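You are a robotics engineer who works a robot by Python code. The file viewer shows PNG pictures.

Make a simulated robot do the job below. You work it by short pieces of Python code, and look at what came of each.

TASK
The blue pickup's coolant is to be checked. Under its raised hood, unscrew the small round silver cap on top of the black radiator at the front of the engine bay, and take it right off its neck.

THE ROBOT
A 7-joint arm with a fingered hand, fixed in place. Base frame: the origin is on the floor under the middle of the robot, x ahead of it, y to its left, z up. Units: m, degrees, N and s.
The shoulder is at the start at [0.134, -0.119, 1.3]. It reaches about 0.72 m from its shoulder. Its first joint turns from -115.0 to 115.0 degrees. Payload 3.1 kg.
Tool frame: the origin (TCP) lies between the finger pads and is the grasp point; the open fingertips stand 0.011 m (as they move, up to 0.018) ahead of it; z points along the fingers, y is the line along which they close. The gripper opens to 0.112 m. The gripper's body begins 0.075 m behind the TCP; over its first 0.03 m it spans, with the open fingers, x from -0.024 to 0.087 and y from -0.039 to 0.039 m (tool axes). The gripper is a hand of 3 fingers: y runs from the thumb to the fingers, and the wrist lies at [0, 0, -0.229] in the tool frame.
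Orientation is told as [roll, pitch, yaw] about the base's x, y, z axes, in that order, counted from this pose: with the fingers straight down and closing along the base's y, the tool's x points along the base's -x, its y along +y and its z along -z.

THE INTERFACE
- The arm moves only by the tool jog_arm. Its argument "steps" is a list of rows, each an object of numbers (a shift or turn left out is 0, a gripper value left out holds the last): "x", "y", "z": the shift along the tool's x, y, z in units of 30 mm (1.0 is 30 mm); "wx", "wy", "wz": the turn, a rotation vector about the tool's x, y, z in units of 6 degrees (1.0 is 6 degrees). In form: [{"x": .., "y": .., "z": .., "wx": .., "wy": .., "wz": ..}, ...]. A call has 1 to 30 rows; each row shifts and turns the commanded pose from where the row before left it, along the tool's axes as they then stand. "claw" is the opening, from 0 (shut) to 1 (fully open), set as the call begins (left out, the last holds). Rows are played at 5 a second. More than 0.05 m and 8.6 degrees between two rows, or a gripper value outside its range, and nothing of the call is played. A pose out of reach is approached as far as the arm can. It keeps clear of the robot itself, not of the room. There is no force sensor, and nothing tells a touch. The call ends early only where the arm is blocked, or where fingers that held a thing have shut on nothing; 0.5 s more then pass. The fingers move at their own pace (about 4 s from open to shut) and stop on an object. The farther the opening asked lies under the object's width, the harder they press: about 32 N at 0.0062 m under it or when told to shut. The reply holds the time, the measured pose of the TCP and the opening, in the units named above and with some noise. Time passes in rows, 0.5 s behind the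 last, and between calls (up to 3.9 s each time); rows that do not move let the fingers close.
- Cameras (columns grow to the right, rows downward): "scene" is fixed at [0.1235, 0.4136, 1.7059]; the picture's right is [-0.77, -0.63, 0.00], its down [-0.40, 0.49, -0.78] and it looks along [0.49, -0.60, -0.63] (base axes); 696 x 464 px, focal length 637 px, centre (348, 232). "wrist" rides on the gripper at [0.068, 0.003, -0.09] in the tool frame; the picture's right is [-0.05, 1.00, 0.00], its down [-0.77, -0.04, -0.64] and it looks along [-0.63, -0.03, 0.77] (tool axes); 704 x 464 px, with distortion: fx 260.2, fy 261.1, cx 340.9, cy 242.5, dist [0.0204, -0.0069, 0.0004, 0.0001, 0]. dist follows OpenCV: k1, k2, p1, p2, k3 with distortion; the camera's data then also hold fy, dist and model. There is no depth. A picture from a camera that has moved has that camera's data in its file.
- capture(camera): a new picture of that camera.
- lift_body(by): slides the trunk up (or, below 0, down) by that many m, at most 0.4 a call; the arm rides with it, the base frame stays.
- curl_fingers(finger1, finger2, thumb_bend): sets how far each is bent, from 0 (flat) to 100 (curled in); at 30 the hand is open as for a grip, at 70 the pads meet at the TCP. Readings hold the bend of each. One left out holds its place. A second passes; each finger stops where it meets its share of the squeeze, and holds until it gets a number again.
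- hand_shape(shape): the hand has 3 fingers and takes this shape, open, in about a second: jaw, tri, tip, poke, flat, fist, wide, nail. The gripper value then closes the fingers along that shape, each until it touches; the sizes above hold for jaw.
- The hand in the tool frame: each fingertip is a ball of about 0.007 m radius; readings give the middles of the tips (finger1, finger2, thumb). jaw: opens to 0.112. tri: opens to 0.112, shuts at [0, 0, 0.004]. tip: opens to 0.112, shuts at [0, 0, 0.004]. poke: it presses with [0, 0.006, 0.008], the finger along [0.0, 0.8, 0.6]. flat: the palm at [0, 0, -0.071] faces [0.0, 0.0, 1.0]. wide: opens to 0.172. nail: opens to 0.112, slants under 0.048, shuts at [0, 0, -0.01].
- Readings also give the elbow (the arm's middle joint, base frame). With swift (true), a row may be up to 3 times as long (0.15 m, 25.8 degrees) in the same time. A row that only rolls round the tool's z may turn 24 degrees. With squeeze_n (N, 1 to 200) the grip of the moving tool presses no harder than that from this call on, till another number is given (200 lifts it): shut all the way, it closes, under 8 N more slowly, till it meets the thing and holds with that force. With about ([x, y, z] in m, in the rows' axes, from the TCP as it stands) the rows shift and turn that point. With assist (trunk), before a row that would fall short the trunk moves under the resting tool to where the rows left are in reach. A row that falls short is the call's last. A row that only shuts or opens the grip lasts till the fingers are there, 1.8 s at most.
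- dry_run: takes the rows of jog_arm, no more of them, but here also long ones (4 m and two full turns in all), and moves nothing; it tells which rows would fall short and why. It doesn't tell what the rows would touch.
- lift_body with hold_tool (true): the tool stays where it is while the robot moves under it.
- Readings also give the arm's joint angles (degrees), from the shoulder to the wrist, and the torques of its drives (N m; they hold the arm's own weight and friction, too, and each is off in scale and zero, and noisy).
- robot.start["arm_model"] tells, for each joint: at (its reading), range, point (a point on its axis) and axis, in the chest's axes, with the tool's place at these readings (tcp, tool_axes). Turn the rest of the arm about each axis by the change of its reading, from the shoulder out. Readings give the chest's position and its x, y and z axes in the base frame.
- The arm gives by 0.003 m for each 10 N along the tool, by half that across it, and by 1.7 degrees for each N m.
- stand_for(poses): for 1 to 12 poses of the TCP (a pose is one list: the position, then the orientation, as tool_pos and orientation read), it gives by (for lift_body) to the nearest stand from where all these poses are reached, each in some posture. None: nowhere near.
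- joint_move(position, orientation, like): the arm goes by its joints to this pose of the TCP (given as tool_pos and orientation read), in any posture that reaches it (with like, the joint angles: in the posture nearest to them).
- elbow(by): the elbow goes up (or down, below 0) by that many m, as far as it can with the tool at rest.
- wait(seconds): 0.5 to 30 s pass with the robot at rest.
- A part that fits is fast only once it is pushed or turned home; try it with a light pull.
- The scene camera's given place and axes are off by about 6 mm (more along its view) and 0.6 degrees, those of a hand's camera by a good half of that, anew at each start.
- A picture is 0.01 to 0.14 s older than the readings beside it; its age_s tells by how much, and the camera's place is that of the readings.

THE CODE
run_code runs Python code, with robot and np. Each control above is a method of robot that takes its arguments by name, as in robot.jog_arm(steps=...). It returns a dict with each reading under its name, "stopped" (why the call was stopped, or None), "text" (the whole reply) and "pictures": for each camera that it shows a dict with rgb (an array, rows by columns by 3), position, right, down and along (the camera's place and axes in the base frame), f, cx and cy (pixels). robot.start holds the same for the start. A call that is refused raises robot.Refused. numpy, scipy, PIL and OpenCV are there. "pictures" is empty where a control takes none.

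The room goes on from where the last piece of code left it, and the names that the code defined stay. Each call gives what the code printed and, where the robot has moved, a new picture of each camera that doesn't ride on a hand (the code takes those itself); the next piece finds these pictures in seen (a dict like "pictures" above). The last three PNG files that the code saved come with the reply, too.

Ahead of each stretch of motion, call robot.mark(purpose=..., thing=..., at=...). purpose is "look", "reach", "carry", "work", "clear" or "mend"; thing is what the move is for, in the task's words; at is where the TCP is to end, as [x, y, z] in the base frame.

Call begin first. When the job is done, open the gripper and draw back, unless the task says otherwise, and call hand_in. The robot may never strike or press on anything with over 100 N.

Request:
begin()

```text
The code runs in /workdir/runs/start0.
clock: 0.0
tool_pos: [0.3653, -0.2109, 1.295]
orientation: [0.0, 0.0, 0.0]
gripper_width: 0.1119
shape: jaw
bend: [30.0, 30.0, 30.0]
fingertips: [[0.0093, 0.0618, 0.0052], [-0.0104, 0.0622, 0.0051], [-0.0006, -0.0636, 0.0036]]
joint angles: [58.0, -36.2, -3.1, 109.6, 0.0, 73.5, -111.8]
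joint torques: [-0.09, 0.06, -3.74, -3.02, 0.0, 0.02, 0.01]
elbow: [0.1545, -0.1275, 1.5573]
trunk travel left (down, up): [-0.897, 0.093]
chest position: [0.0015, -0.0014, 1.3195]
chest axes: [[1.0, 0.0, -0.0006], [0.0, 1.0, 0.0004], [0.0006, -0.0004, 1.0]]
at 0 s; pictures: scene
```

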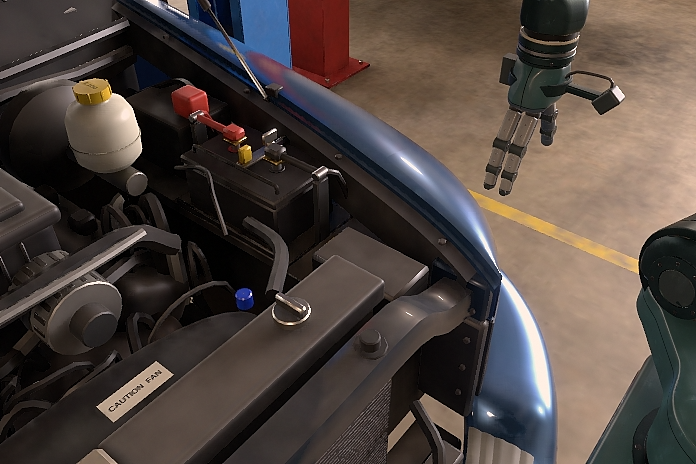

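```python
from PIL import Image
import cv2
s=robot.start
print({k:v for k,v in s.items() if k not in('pictures',)})
p=robot.capture(camera='scene')['pictures']['scene']
print({k:v for k,v in p.items() if k!='rgb'})
w=robot.capture(camera='wrist')['pictures']['wrist']
print({k:v for k,v in w.items() if k!='rgb'})
Image.fromarray(w['rgb']).save('w.png')
Image.fromarray(p['rgb'][260:360,230:380]).resize((1200,800),Image.BICUBIC).save('c.png')
```

```text
{'stopped': None, 'text': 'clock: 0.0\ntool_pos: [0.3653, -0.2109, 1.295]\norientation: [0.0, 0.0, 0.0]\ngripper_width: 0.1119\nshape: jaw\nbend: [30.0, 30.0, 30.0]\nfingertips: [[0.0093, 0.0618, 0.0052], [-0.0104, 0.0622, 0.0051], [-0.0006, -0.0636, 0.0036]]\njoint angles: [58.0, -36.2, -3.1, 109.6, 0.0, 73.5, -111.8]\njoint torques: [-0.09, 0.06, -3.74, -3.02, 0.0, 0.02, 0.01]\nelbow: [0.1545, -0.1275, 1.5573]\ntrunk travel left (down, up): [-0.897, 0.093]\nchest position: [0.0015, -0.0014, 1.3195]\nchest axes: [[1.0, 0.0, -0.0006], [0.0, 1.0, 0.0004], [0.0006, -0.0004, 1.0]]', 'clock': 0.0, 'tool_pos': [0.3653, -0.2109, 1.295], 'orientation': [0.0, 0.0, 0.0], 'gripper_width': 0.1119, 'shape': 'jaw', 'bend': [30.0, 30.0, 30.0], 'fingertips': [[0.0093, 0.0618, 0.0052], [-0.0104, 0.0622, 0.0051], [-0.0006, -0.0636, 0.0036]], 'joint angles': [58.0, -36.2, -3.1, 109.6, 0.0, 73.5, -111.8], 'joint torques': [-0.09, 0.06, -3.74, -3.02, 0.0, 0.02, 0.01], 'elbow': [0.1545, -0.1275, 1.5573], 'trunk travel left (down, up)': [-0.897, 0.093], 'chest position': [0.0015, -0.0014, 1.3195], 'chest axes': [[1.0, 0.0, -0.0006], [0.0, 1.0, 0.0004], [0.0006, -0.0004, 1.0]], 'arm_model': {'at': [58.0, -36.22, -3.08, 109.6, 0.0, 73.47, -111.78], 'range': [[-112.0, 112.0], [-135.0, 135.0], [-18.0, 155.0], [2.0, 147.0], [-164.0, 164.0], [-115.0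, 115.0], [-172.0, 172.0]], 'point': [[0.0593, 0.0005, -0.0999], [0.1335, -0.1182, -0.0198], [0.1334, -0.1182, 0.0002], [0.1525, -0.1258, 0.2372], [0.2261, -0.1552, 0.2486], [0.3636, -0.2102, 0.2048], [0.3637, -0.2102, 0.1348]], 'axis': [[0.0006, -0.0004, -1.0], [0.0006, -0.0004, -1.0], [0.3711, 0.9286, -0.0002], [0.3711, 0.9286, -0.0002], [0.8904, -0.3559, -0.2838], [0.371, 0.9286, -0.0002], [0.0006, -0.0005, -1.0]], 'slides': [False, False, False, False, False, False, False], 'tcp': [0.3638, -0.2103, -0.0239], 'tool_axes': [[-1.0, 0.0001, -0.0006], [0.0001, 1.0, -0.0005], [0.0006, -0.0005, -1.0]]}}
{'position': array([0.1235, 0.4136, 1.7059]), 'right': array([-0.7743, -0.6328,  0.    ]), 'down': array([-0.3999,  0.4893, -0.775 ]), 'along': array([ 0.4904, -0.6001, -0.6319]), 'f': 637.4, 'cx': 348.0, 'cy': 232.0, 'age_s': 0.034}
{'position': array([ 0.2973, -0.2076,  1.3849]), 'right': array([4.650e-02, 9.989e-01, 5.000e-04]), 'down': array([ 0.7714, -0.0363,  0.6353]), 'along': array([ 0.6347, -0.0292, -0.7722]), 'f': 260.2, 'cx': 340.9, 'cy': 242.5, 'fy': 261.1, 'dist': array([ 0.0204, -0.0069,  0.0004,  0.0001,  0.    ]), 'model': 'radial', 'age_s': 0.039}
at 0 s; pictures: w.png, c.png
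```

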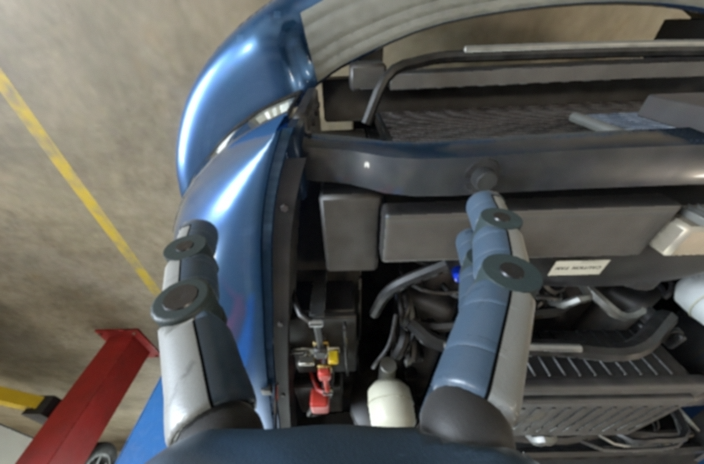

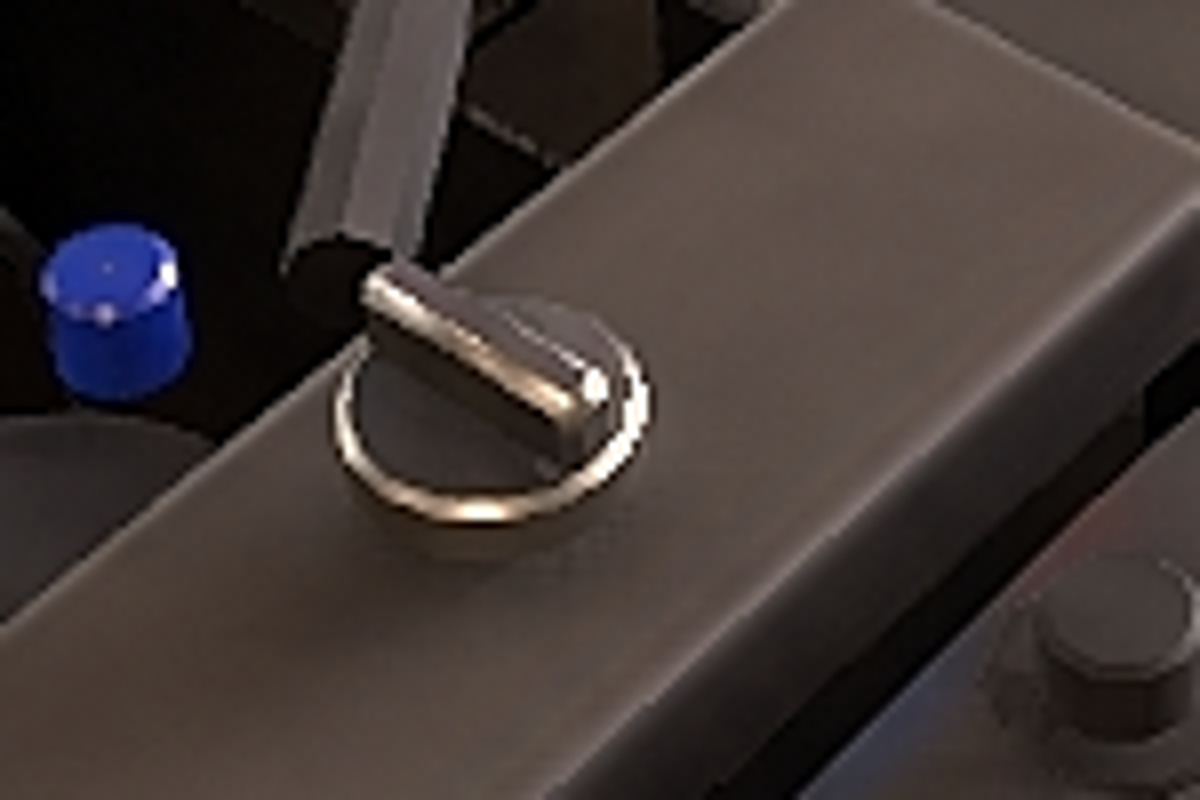

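```python
def ray(c,u,v):
    if 'dist' in c:
        K=np.array([[c['f'],0,c['cx']],[0,c['fy'],c['cy']],[0,0,1]])
        x,y=cv2.undistortPoints(np.array([[[u,v]]],float),K,np.array(c['dist']))[0,0]
    else:
        x,y=(u-c['cx'])/c['f'],(v-c['cy'])/c['f']
    d=np.array(c['along'])+x*np.array(c['right'])+y*np.array(c['down'])
    return np.array(c['position']),d/np.linalg.norm(d)
def tri(*rs):
    A=np.zeros((3,3));b=np.zeros(3)
    for o,d in rs:
        M=np.eye(3)-np.outer(d,d);A+=M;b+=M@o
    X=np.linalg.solve(A,b)
    return X,[round(float(np.linalg.norm(np.cross(X-o,d))),4) for o,d in rs]
def proj(c,X):
    X=np.atleast_2d(X)-c['position']
    P=np.stack([X@c['right'],X@c['down'],X@c['along']],1)
    if 'dist' in c:
        K=np.array([[c['f'],0,c['cx']],[0,c['fy'],c['cy']],[0,0,1]])
        return cv2.projectPoints(P,np.zeros(3),np.zeros(3),K,np.array(c['dist']))[0][:,0]
    return np.stack([c['cx']+c['f']*P[:,0]/P[:,2],c['cy']+c['f']*P[:,1]/P[:,2]],1)
def onz(c,u,v,z):
    o,d=ray(c,u,v);return o+d*(z-o[2])/d[2]
p0,w0=p,w
for n,a,b in [('bolt',(370,337),(484,177)),('blue',(244,294),(456,273)),('label',(135,390),(579,267)),('radcorner',(335,255),(381,260)),('radc2',(383,281),(384,204)),('yellow',(245,150),(334,355))]:
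    print(n,*tri(ray(p0,*a),ray(w0,*b)))
for z in (0.95,1.0,1.05,1.1): print(onz(p0,291.5,310,z))
Image.fromarray(w['rgb'][130:330,330:630]).resize((1200,800),Image.BICUBIC).save('w.png')
Image.fromarray(p['rgb']).resize((1392,928),Image.BICUBIC).save('c.png')
```

```text
bolt [ 0.45208225 -0.0339639   1.07776172] [0.0003, 0.0003]
blue [ 0.66469816 -0.00757968  1.04190617] [0.001, 0.001]
label [0.64486502 0.19969899 1.04961204] [0.0029, 0.0029]
radcorner [ 0.61235417 -0.15176962  1.05182243] [0.0011, 0.0011]
radc2 [ 0.51215734 -0.15185573  1.04730724] [0.0074, 0.0074]
yellow [ 0.91786983 -0.25446558  1.06753052] [0.0038, 0.0038]
[ 0.65406693 -0.08995763  0.95      ]
[ 0.61897189 -0.05664915  1.        ]
[ 0.58387684 -0.02334067  1.05      ]
[0.54878179 0.00996781 1.1       ]
at 0 s; pictures: w.png, c.png
```

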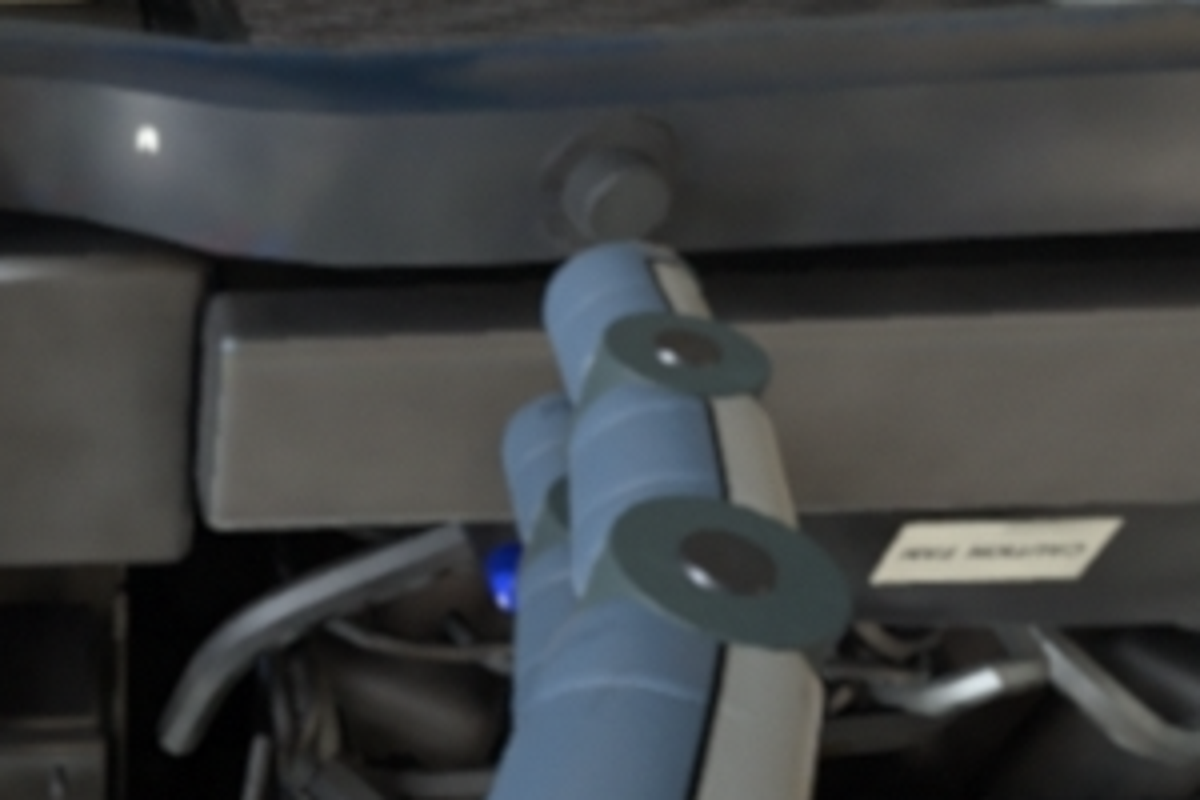

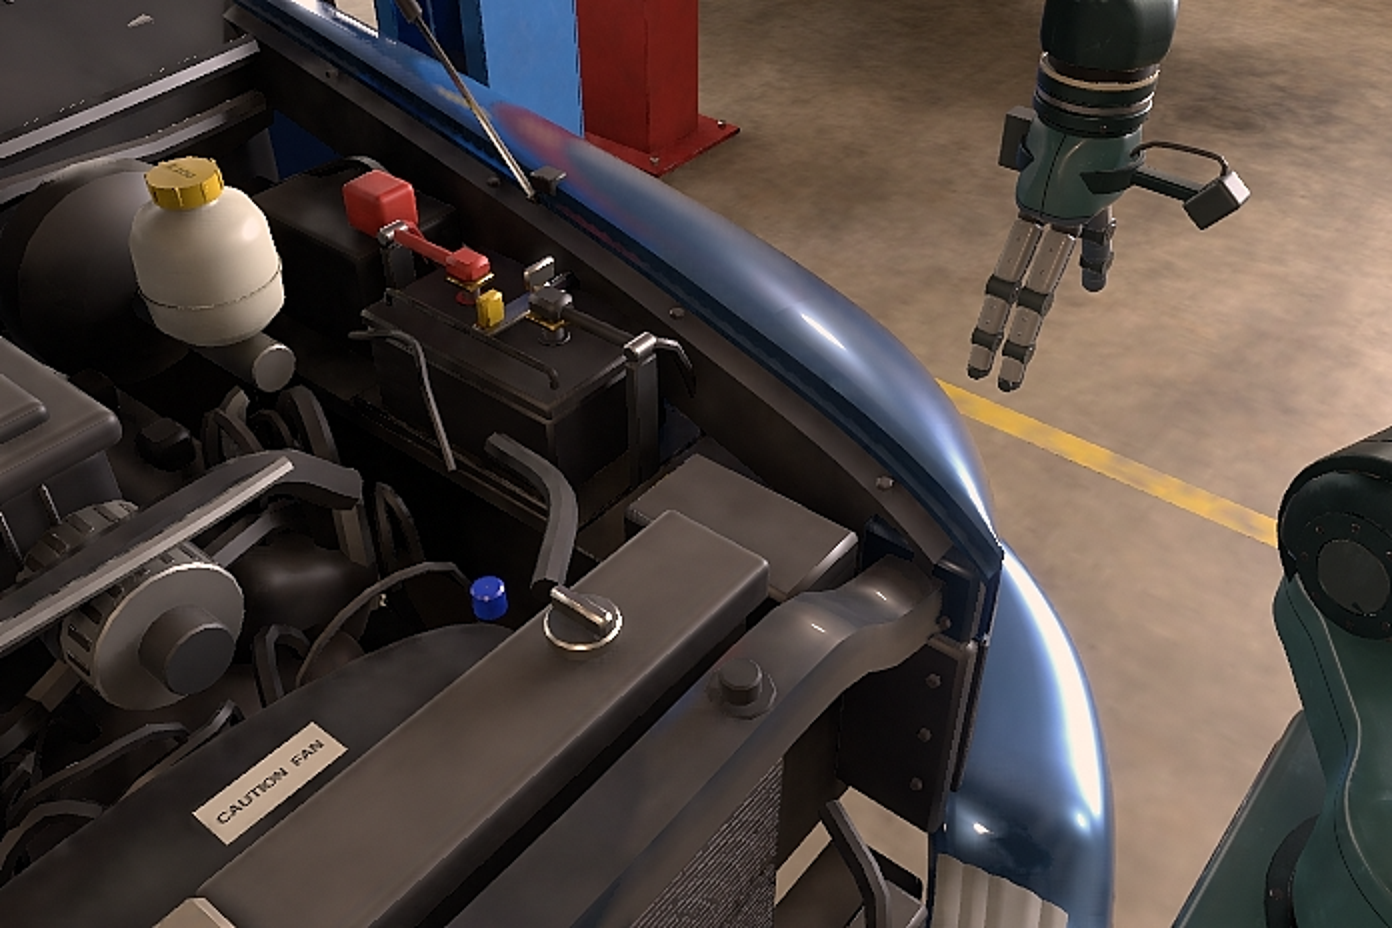

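```python
from scipy.spatial.transform import Rotation as Rot
R0=np.diag([-1.,1,-1])
def RM(o): return Rot.from_euler('xyz',o,degrees=True).as_matrix()@R0
def rows_path(poses):
    out=[]
    for (pa,Ra),(pb,Rb) in zip(poses[:-1],poses[1:]):
        d=Ra.T@(np.array(pb)-np.array(pa))/0.03
        r=np.degrees(Rot.from_matrix(Ra.T@Rb).as_rotvec())/6
        out.append(dict(x=float(d[0]),y=float(d[1]),z=float(d[2]),wx=float(r[0]),wy=float(r[1]),wz=float(r[2])))
    return out
for uv in [(230+385/8,260+275/8),(230+590/8,260+390/8)]:
    print(onz(p0,*uv,1.092))
print(onz(p0,230+333/8,260+415/8,1.08),onz(p0,230+650/8,260+405/8,1.08))
P0=np.array(s['tool_pos']);P1=np.array([0.563,-0.003,1.17])
N=29
poses=[]
for i in range(N+1):
    t=i/N
    e=t*t*(3-2*t)
    P=P0+(P1-P0)*e
    P[2]=P0[2]+(P1[2]-P0[2])*(t**1.5)
    poses.append((P,RM([0,0,-235*t])))
rows=rows_path(poses)
r=robot.dry_run(steps=rows);print(r['text'])
print(robot.stand_for(poses=[[0.563,-0.003,1.07,0,0,125],[0.563,-0.003,1.07,0,0,0],[0.563,-0.003,1.17,0,0,90]])['text'])
```

```text
[ 0.58856027 -0.00522571  1.092     ]
[ 0.54336704 -0.00732571  1.092     ]
[0.58116466 0.01612464 1.08      ] [ 0.54138224 -0.01937646  1.08      ]
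every row is in reach
fingertips at the last pose, as now bent (base frame): [[0.517, -0.047, 1.166], [0.506, -0.03, 1.166], [0.614, 0.033, 1.167]]
by: 0.0
at 0 s; pictures: scene
```

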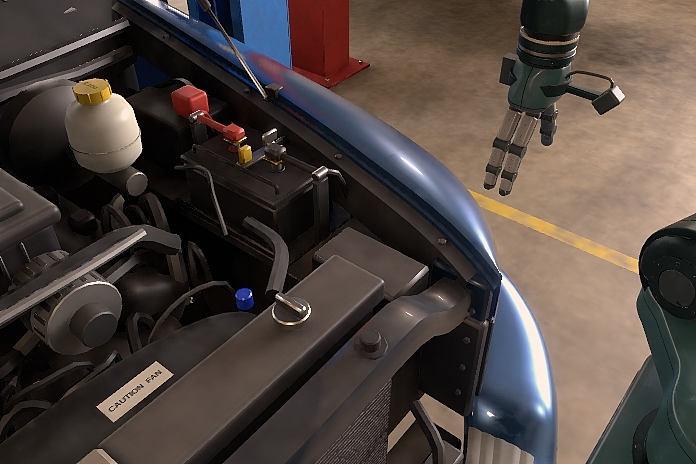

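```python
robot.mark(purpose='reach',thing='radiator cap',at=[0.563,-0.003,1.17])
r=robot.jog_arm(steps=rows,claw=0.75)
print(r['text'])
cmd=poses[-1]
w1=robot.capture(camera='wrist')['pictures']['wrist']
Image.fromarray(w1['rgb']).resize((1408,928),Image.BICUBIC).save('w.png')
```

```text
clock: 6.3
tool_pos: [0.5633, -0.0015, 1.1711]
orientation: [0.0, -0.1, 124.8]
gripper_width: 0.0822
shape: jaw
bend: [40.0, 40.0, 41.0]
fingertips: [[0.0099, 0.0478, 0.0044], [-0.0097, 0.0486, 0.0033], [0.0005, -0.0499, 0.0031]]
joint angles: [-5.4, 8.0, 32.6, 91.5, 0.2, 55.8, 142.3]
joint torques: [-0.53, 0.15, -7.66, -2.75, -0.08, -0.04, -0.01]
elbow: [0.3546, 0.0061, 1.5]
joints allow a turn about the tool's z of: [30.0, -330.0]
trunk travel left (down, up): [-0.897, 0.093]
chest position: [0.0029, 0.0015, 1.3185]
chest axes: [[1.0, 0.0, -0.0019], [0.0, 1.0, -0.0011], [0.0019, 0.0011, 1.0]]
at 6 s; pictures: scene, w.png
```

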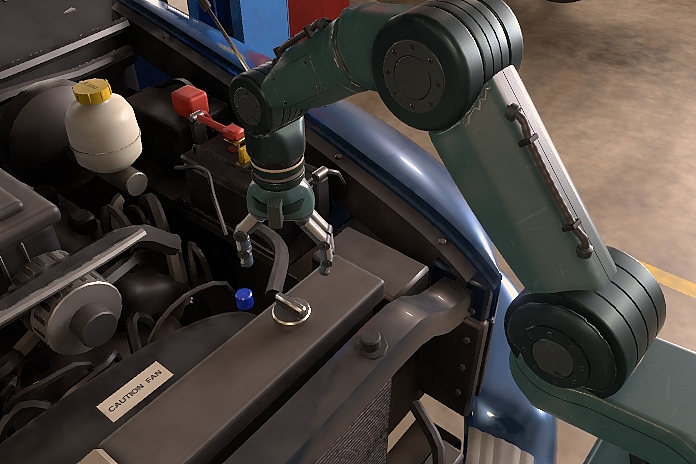

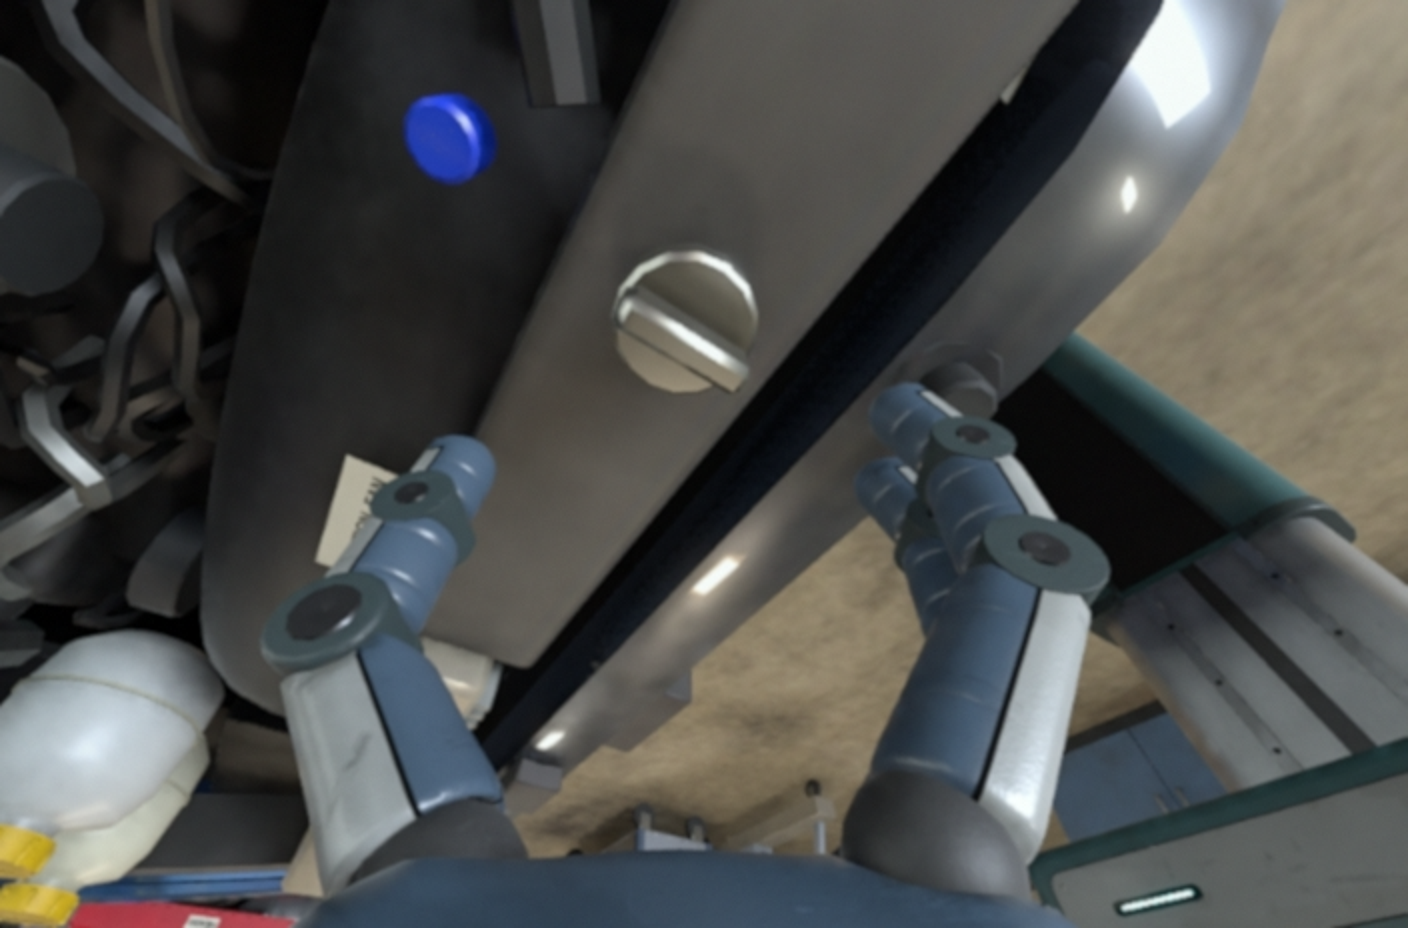

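```python
def avg(cam,n=6):
    cs=[robot.capture(camera=cam)['pictures'][cam] for _ in range(n)]
    c=dict(cs[-1]);c['rgb']=np.mean([k['rgb'] for k in cs],0).astype(np.uint8)
    for k in('position','right','down','along'): c[k]=np.mean([q[k] for q in cs],0)
    return c
def crop(c,u0,v0,u1,v1,k,name,g=1.0,pts=None):
    a=(255*(c['rgb'][v0:v1,u0:u1]/255.)**g).astype(np.uint8)
    a=cv2.resize(a,None,fx=k,fy=k,interpolation=cv2.INTER_CUBIC)
    if pts is not None:
        for u,v in pts: cv2.circle(a,(int((u-u0+.5)*k),int((v-v0+.5)*k)),2,(255,0,0),-1)
    Image.fromarray(a).save(name)
w1=avg('wrist');p1=avg('scene')
print(tri(ray(p1,291,310.5),ray(w1,342.5,160)))
print('blue',tri(ray(p1,243.2,293),ray(w1,220,70)))
print('blue w0w1',tri(ray(w0,457,273),ray(w1,220,70)))
crop(w1,293,110,393,210,9,'w.png',0.8)
crop(p1,261,280,321,340,15,'c.png',0.6)
```

```text
(array([5.59644438e-01, 9.85276228e-04, 1.08463570e+00]), [0.0002, 0.0002])
blue (array([0.65343522, 0.00224839, 1.05954165]), [0.0005, 0.0005])
blue w0w1 (array([ 6.58784790e-01, -6.58823659e-04,  1.04534915e+00]), [0.0071, 0.0071])
at 6 s; pictures: w.png, c.png
```

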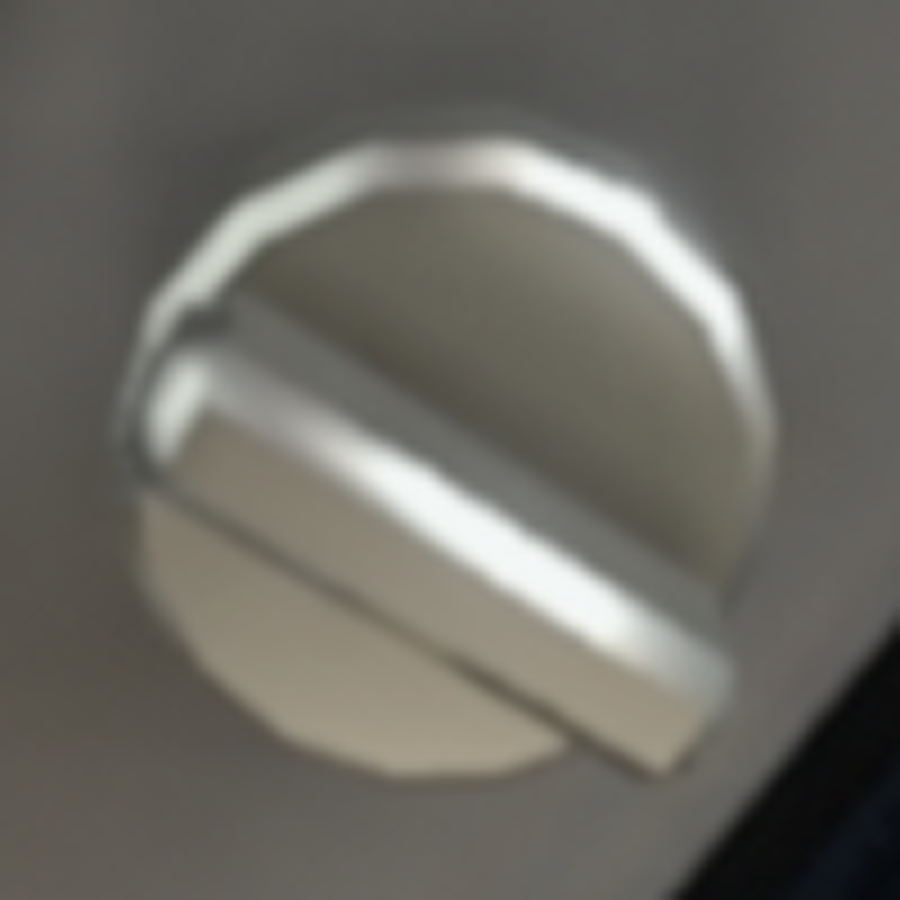

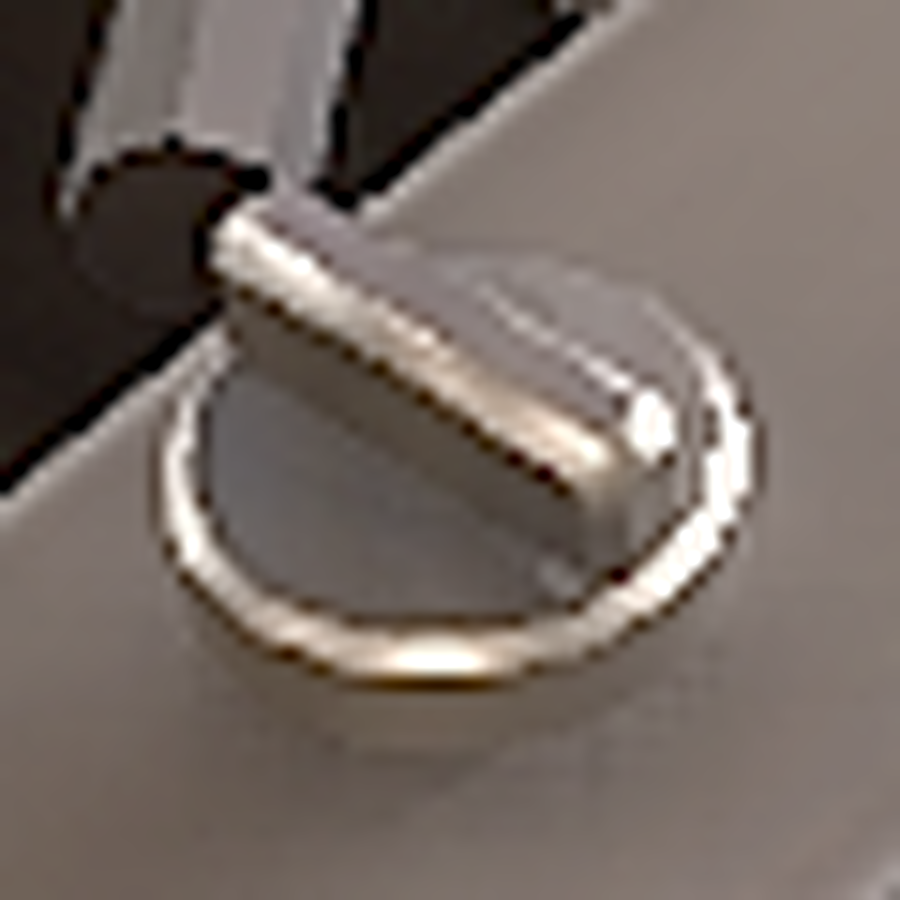

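```python
def tips(r):
    return np.array(r['tool_pos'])+np.array(r['fingertips'])@RM(r['orientation']).T
rs=[robot.capture(camera='wrist') for _ in range(10)]
print(rs[0].keys())
T1=np.mean([tips(q) for q in rs],0) if 'tool_pos' in rs[0] else tips(r)
print(T1,proj(w1,T1),proj(p1,T1),proj(p0,tips(s)))
print(np.mean([q['tool_pos'] for q in rs],0),np.std([q['tool_pos'] for q in rs],0),np.mean([q['orientation'] for q in rs],0),np.mean([q['fingertips'] for q in rs],0))
crop(w1,190,170,510,290,4,'w.png',0.8,proj(w1,T1))
crop(p1,225,220,345,290,10,'c.png',0.6,proj(p1,T1))
crop(p0,470,110,570,210,9,'d.png',0.6,proj(p0,tips(s)))
```

```text
dict_keys(['stopped', 'text', 'taken', 'pictures'])
[[ 0.52969474 -0.03690317  1.16668273]
 [ 0.51785295 -0.02126681  1.16781693]
 [ 0.60455761  0.02657248  1.16799913]] [[454.00267656 200.57780638]
 [446.60400653 239.10873798]
 [227.71178899 229.0860435 ]] [[324.84259135 259.5521802 ]
 [323.7966555  269.33742046]
 [247.37160804 259.70703735]] [[505.02637691 191.12418435]
 [489.34450046 184.82074146]
 [546.94699467 141.74879658]]
Traceback (most recent call last):
  File "code6", line 8, in <module>
    print(np.mean([q['tool_pos'] for q in rs],0),np.std([q['tool_pos'] for q in rs],0),np.mean([q['orientation'] for q in rs],0),np.mean([q['fingertips'] for q in rs],0))
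                   ~^^^^^^^^^^^^
KeyError: 'tool_pos'
at 6 s; pictures: none, as the robot has not moved
```

```python
print(w1['position'],np.std([q['pictures']['wrist']['position'] for q in rs],0))
crop(w1,190,170,510,290,4,'w.png',0.8,proj(w1,T1))
crop(p1,225,220,345,290,10,'c.png',0.6,proj(p1,T1))
crop(p0,470,110,570,210,9,'d.png',0.6,proj(p0,tips(s)))
```

```text
[ 0.5991 -0.0591  1.2611] [0.00000000e+00 0.00000000e+00 2.22044605e-16]
at 6 s; pictures: w.png, c.png, d.png
```

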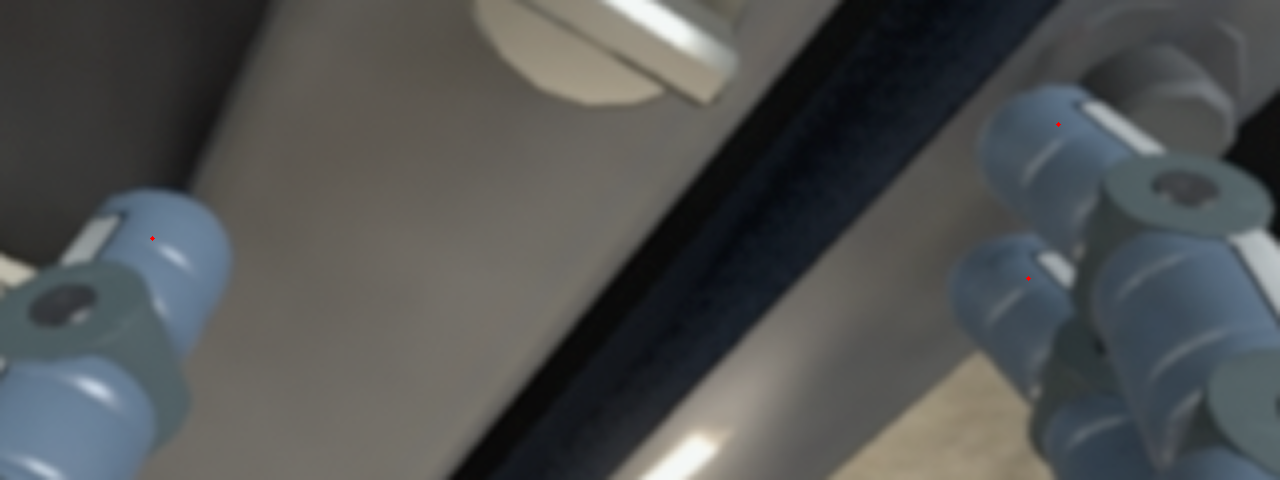

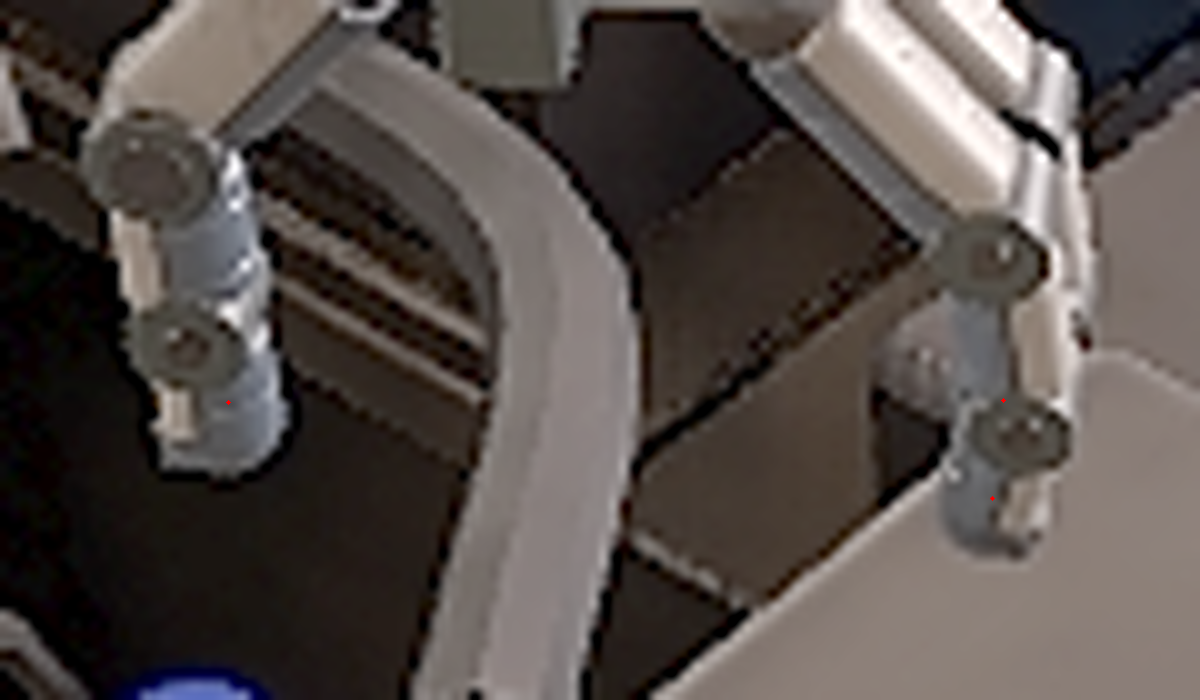

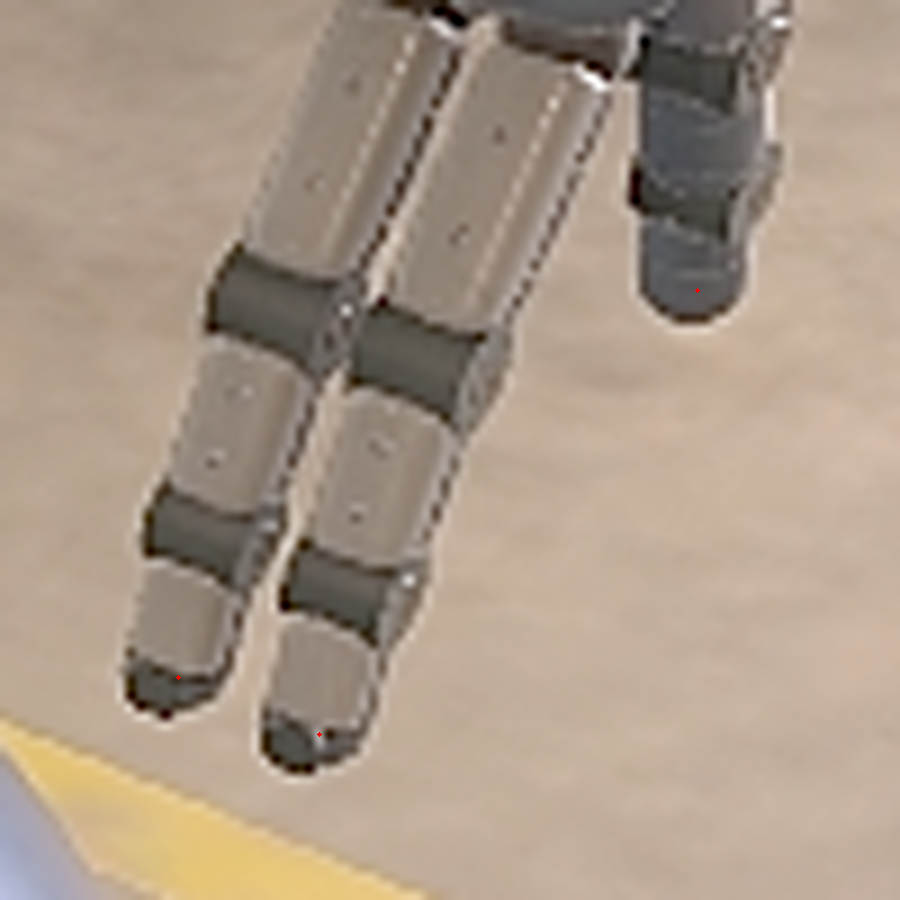

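```python
for dv in (3,4.5,6):
    print(dv,'top',tri(ray(p1,291.3,308.9),ray(w1,342.7,163-dv)))
    print('  bar',tri(ray(p1,261+455/15-.1,280+322/15-.5),ray(w1,293+437/9,110+590/9-.5-dv)))
    print('  blue',tri(ray(p1,243.6,293),ray(w1,220.5,70-dv)),tri(ray(w0,457,273-dv*.6),ray(w1,220,70-dv)))
    print('  bolt',tri(ray(p1,370,336),ray(w1,484,200-dv)))
# radiator edge heights: far edge & near edge, x as a function of z in each camera
for z in (1.04,1.05,1.06,1.07):
    print(z,onz(p0,230+0/8,260+625/8-.5,z)[:2],onz(p0,230+780/8,260-.5,z)[:2],onz(w1,478/2,435/2-4.5,z)[:2],onz(w1,675/2,0-4.5,z)[:2])
```

```text
3 top (array([5.59926402e-01, 9.15155683e-05, 1.08680086e+00]), [0.0004, 0.0004])
  bar (array([5.59225306e-01, 1.00274564e-03, 1.10302826e+00]), [0.0013, 0.0013])
  blue (array([6.54080268e-01, 9.39470280e-04, 1.05809503e+00]), [0.0005, 0.0005]) (array([6.60760588e-01, 7.20022892e-04, 1.03889737e+00]), [0.0059, 0.0059])
  bolt (array([ 0.45088723, -0.03172833,  1.08281595]), [0.0001, 0.0001])
4.5 top (array([ 5.60391090e-01, -4.75774341e-04,  1.08603860e+00]), [0.0003, 0.0003])
  bar (array([5.59661116e-01, 4.70671953e-04, 1.10232754e+00]), [0.0012, 0.0012])
  blue (array([6.54604927e-01, 4.19093290e-04, 1.05731937e+00]), [0.0006, 0.0006]) (array([0.66174221, 0.00139455, 1.03565971]), [0.0053, 0.0053])
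  bolt (array([ 0.45131533, -0.03241045,  1.08195635]), [0.0, 0.0])
6 top (array([ 5.60856295e-01, -1.04371874e-03,  1.08527576e+00]), [0.0002, 0.0002])
  bar (array([ 5.60097385e-01, -6.19839640e-05,  1.10162633e+00]), [0.0011, 0.0011])
  blue (array([ 6.55130318e-01, -1.02212688e-04,  1.05654279e+00]), [0.0007, 0.0007]) (array([0.6627186 , 0.00205854, 1.03241595]), [0.0047, 0.0047])
  bolt (array([ 0.45174394, -0.03309327,  1.0810959 ]), [0.0001, 0.0001])
1.04 [0.62049928 0.06164054] [ 0.6219714  -0.14551061] [0.60853415 0.11834025] [ 0.6079649  -0.06905801]
1.05 [0.61303571 0.06692601] [ 0.61448572 -0.13711429] [0.60810746 0.11031491] [ 0.60756396 -0.06860763]
1.06 [0.60557214 0.07221148] [ 0.60700004 -0.12871798] [0.60768077 0.10228957] [ 0.60716301 -0.06815724]
1.07 [0.59810856 0.07749695] [ 0.59951436 -0.12032166] [0.60725408 0.09426423] [ 0.60676207 -0.06770686]
at 6 s; pictures: none, as the robot has not moved
```

```python
def line(pa,pb,ya,yb,n):
    out=[]
    for i in range(n+1):
        t=i/n;e=t*t*(3-2*t)
        out.append((np.array(pa)+(np.array(pb)-np.array(pa))*e,RM([0,0,ya+(yb-ya)*e])))
    return out
tgt=np.array([0.560,-0.0008,1.078])
robot.mark(purpose='reach',thing='radiator cap',at=tgt.tolist())
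r=robot.jog_arm(steps=rows_path(line(r['tool_pos'],tgt,125,125,8)),claw=0.64)
print(r['text'])
w2=avg('wrist');p2=avg('scene');r2=r
crop(w2,170,120,520,350,4,'w.png',0.8,proj(w2,tips(r)))
crop(p2,231,260,351,350,10,'c.png',0.6,proj(p2,tips(r)))
```

```text
clock: 8.9
tool_pos: [0.558, -0.0028, 1.0765]
orientation: [0.1, -0.1, 125.1]
gripper_width: 0.0696
shape: jaw
bend: [45.0, 45.0, 45.0]
fingertips: [[0.0094, 0.042, 0.0041], [-0.0099, 0.0421, 0.0038], [-0.0004, -0.0435, 0.0039]]
joint angles: [-6.0, 9.0, 44.7, 96.7, 0.2, 38.6, 141.8]
joint torques: [0.21, 0.29, -8.55, -2.06, 0.0, -0.06, -0.03]
elbow: [0.3907, 0.0025, 1.4641]
joints allow a turn about the tool's z of: [30.0, -330.0]
trunk travel left (down, up): [-0.897, 0.093]
chest position: [0.0032, 0.0016, 1.3185]
chest axes: [[1.0, 0.0, -0.0021], [0.0, 1.0, -0.0012], [0.0021, 0.0012, 1.0]]
at 9 s; pictures: scene, w.png, c.png
```

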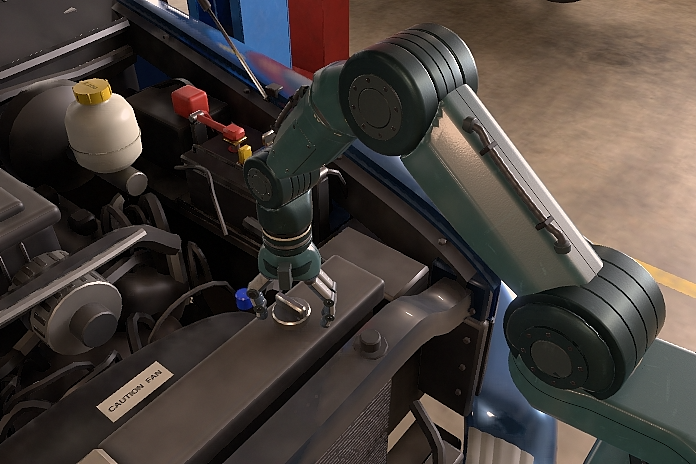

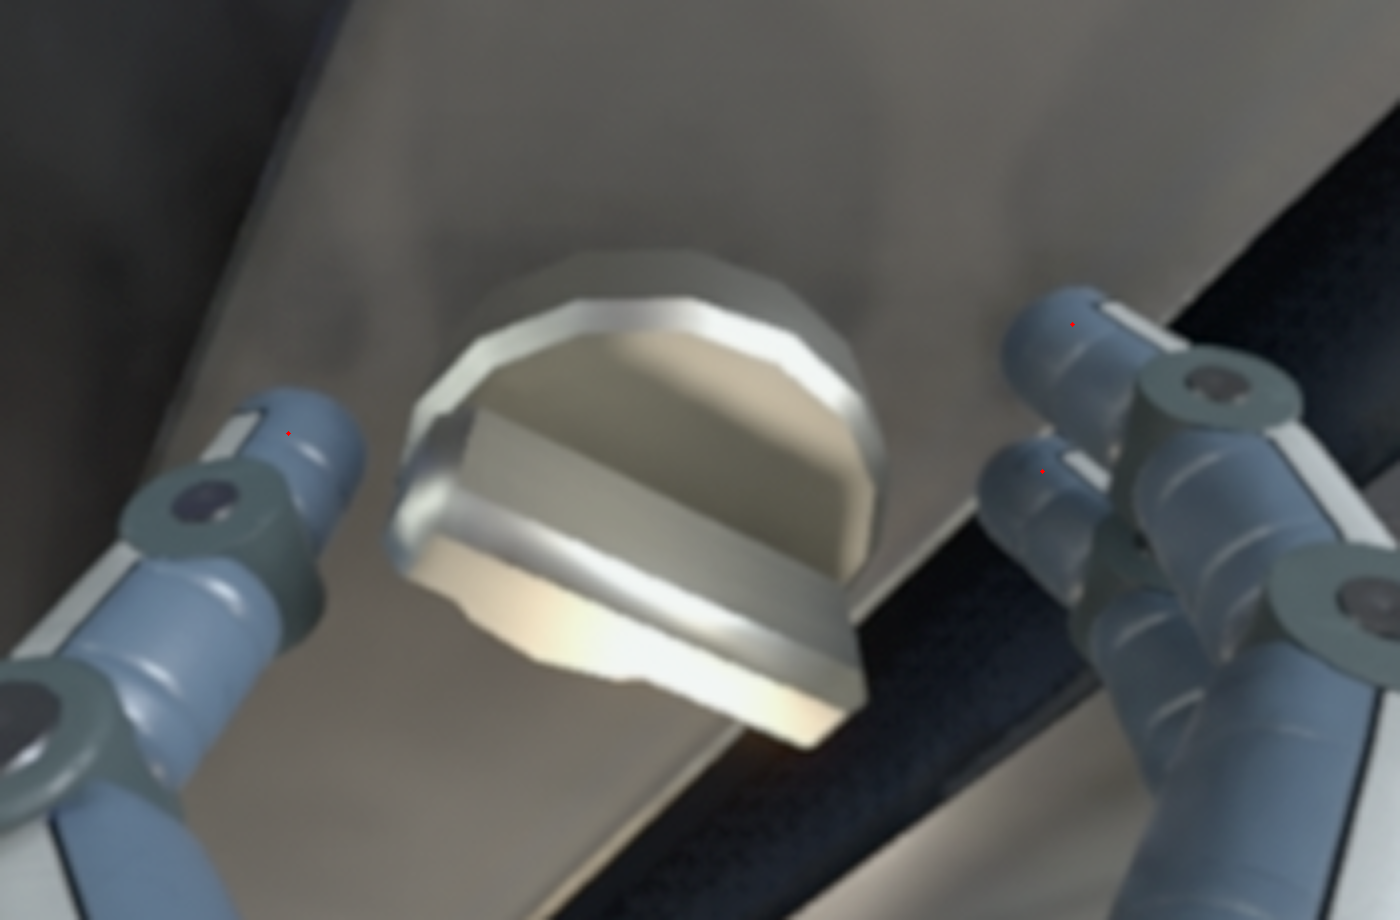

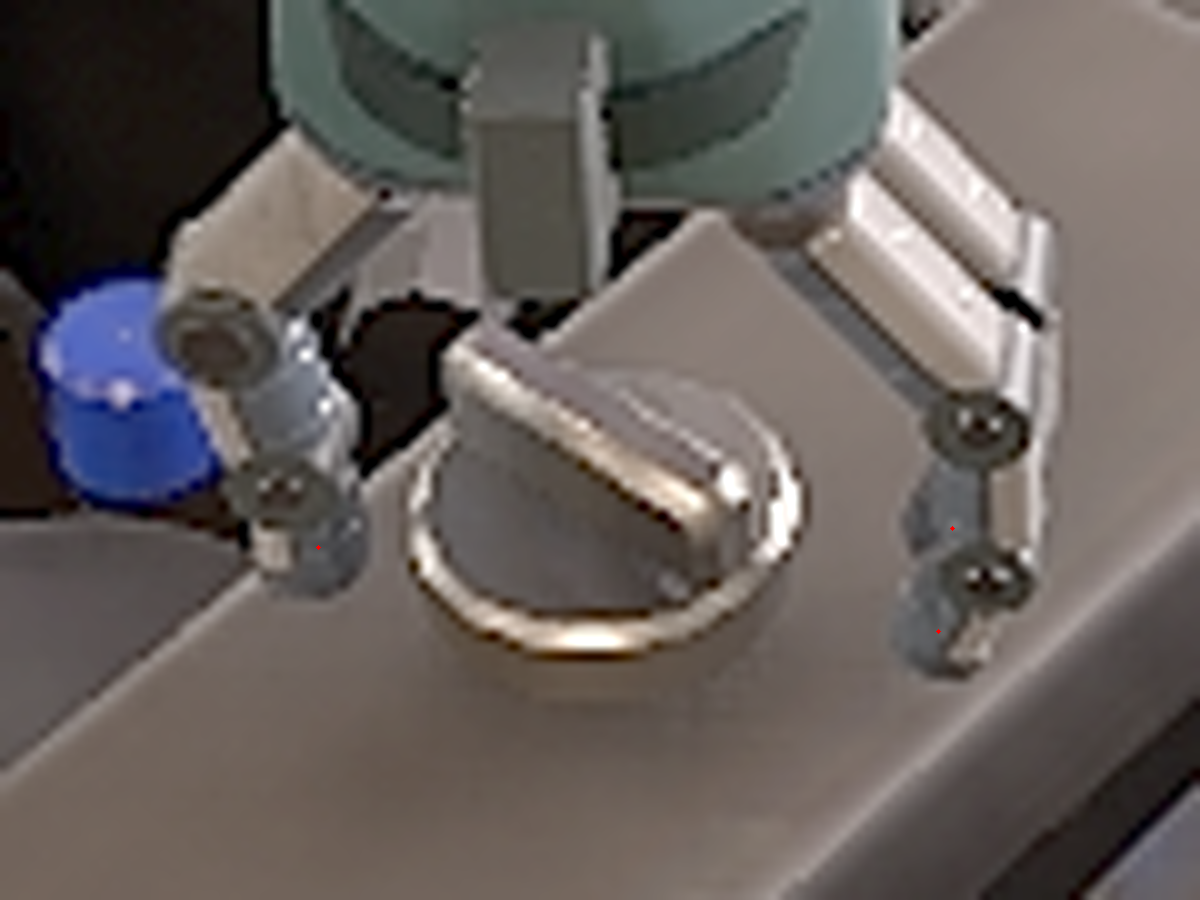

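```python
from scipy.optimize import least_squares
def c2(l): return np.array([(170+a/4-.5,120+b/4-.5) for a,b in l])
def c1(l): return np.array([(293+a/9-.5,110+b/9-.5) for a,b in l])
o2=c2([(412,412),(472,343),(578,299),(692,297),(797,332),(864,397),(887,470)])
l2=c2([(480,294),(577,250),(688,248),(782,283),(848,343)])
i2=c2([(492,372),(585,333),(688,331),(778,362),(842,420),(620,682),(537,660),(465,617)])
o1=c1([(150,308),(240,205),(368,143),(515,138),(648,190),(738,290),(775,420)])
i1=c1([(520,768),(402,778),(290,742),(195,665),(140,565)])
tw=c2([(295,457),(1073,352),(1043,497)])
ts=np.array([(231+a/10-.5,260+b/10-.5) for a,b in [(316,543),(945,625)]])
def adj(c,x):
    c=dict(c);M=np.stack([c['right'],c['down'],c['along']],1)
    c['position']=c['position']+M@x[:3];M=M@Rot.from_rotvec(x[3:]).as_matrix()
    c['right'],c['down'],c['along']=M.T;return c
def res(x,sg):
    cx,cy,zt,ro,ri,ch,zl,ph=x[:8]
    def ring(rr,z,ks):
        a=ph+sg*np.radians(22.5)*np.array(ks);return np.stack([cx+rr*np.cos(a),cy+rr*np.sin(a),z+0*a],1)
    a1,a2,ps=adj(w1,x[8:14]),adj(w2,x[8:14]),adj(p2,x[14:20])
    T=tips(r2)
    e=[proj(a2,ring(ro,zt-ch,range(7)))-o2,proj(a2,ring(ro,zl,range(1,6)))-l2,proj(a2,ring(ri,zt,[1,2,3,4,5,11,12,13]))-i2,
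       proj(a1,ring(ro,zt-ch,range(7)))-o1,proj(a1,ring(ri,zt,range(10,15)))-i1,(proj(a2,T[[2,0,1]])-tw)/2.5,(proj(ps,T[[2,1]])-ts)/.8,(proj(ps,[cx,cy,zt])-[291,308.9])/.5]
    return np.concatenate([k.ravel() for k in e]+[x[8:11]/.003,x[11:14]/.006,x[14:17]/.006,x[17:20]/.01])
for sg,ph in((-1,0.),(1,-2)):
    f=least_squares(res,np.r_[.56,0,1.085,.026,.023,.003,1.072,ph,np.zeros(12)],args=(sg,))
    print(sg,round(f.cost,1),np.round(f.x,4))
print(w2['position']-w1['position'],np.array(r2['tool_pos'])-[0.5633,-0.0015,1.1711])
```

```text
-1 21.0 [ 5.6010e-01  9.0000e-04  1.0854e+00  2.6500e-02  2.4200e-02  1.9000e-03
  1.0739e+00 -1.6000e-03 -1.2000e-03 -2.2000e-03 -2.2000e-03  3.8000e-03
  5.9000e-03  4.2000e-03 -6.0000e-04  7.0000e-04  1.6000e-03 -7.0000e-04
  1.0000e-04  9.0000e-04]
1 17556.7 [ 5.6210e-01  6.1000e-03  1.0798e+00 -3.9900e-02  6.9000e-03  7.9800e-02
  9.7590e-01 -2.2413e+00  3.5000e-03 -1.1400e-02 -2.4400e-02 -7.4300e-02
 -2.9900e-02 -2.9600e-02 -2.1000e-03  2.4000e-03  9.0000e-04 -2.0000e-03
 -1.8000e-03 -4.7000e-03]
[-0.0059 -0.0011 -0.094 ] [-0.0053 -0.0013 -0.0946]
at 9 s; pictures: none, as the robot has not moved
```

```python
tgt=np.array([0.5601,0.0008,1.0795])
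robot.mark(purpose='reach',thing='radiator cap',at=tgt.tolist())
r=robot.jog_arm(steps=rows_path(line(r['tool_pos'],tgt,125,125,1))+[{}]*4,claw=0.0)
print(r['text'])
w3=avg('wrist');p3=avg('scene');r3=r
crop(w3,170,120,520,350,4,'w.png',0.8,proj(w3,tips(r)))
crop(p3,231,260,351,350,10,'c.png',0.6,proj(p3,tips(r)))
```

```text
clock: 10.4
tool_pos: [0.5604, 0.0012, 1.0809]
orientation: [0.2, -0.1, 125.0]
gripper_width: 0.0504
shape: jaw
bend: [54.0, 54.0, 50.0]
fingertips: [[0.0105, 0.0299, 0.0041], [-0.0097, 0.0287, 0.0038], [-0.0002, -0.0351, 0.003]]
joint angles: [-6.4, 8.8, 44.4, 96.1, 0.1, 39.7, 142.4]
joint torques: [-0.93, -0.59, -8.99, -3.33, 0.35, -0.71, -0.01]
elbow: [0.3892, 0.0052, 1.4641]
joints allow a turn about the tool's z of: [30.0, -330.0]
trunk travel left (down, up): [-0.897, 0.093]
chest position: [0.0026, 0.0012, 1.3185]
chest axes: [[1.0, -0.0001, -0.0017], [0.0001, 1.0, -0.0009], [0.0017, 0.0009, 1.0]]
at 10 s; pictures: scene, w.png, c.png
```

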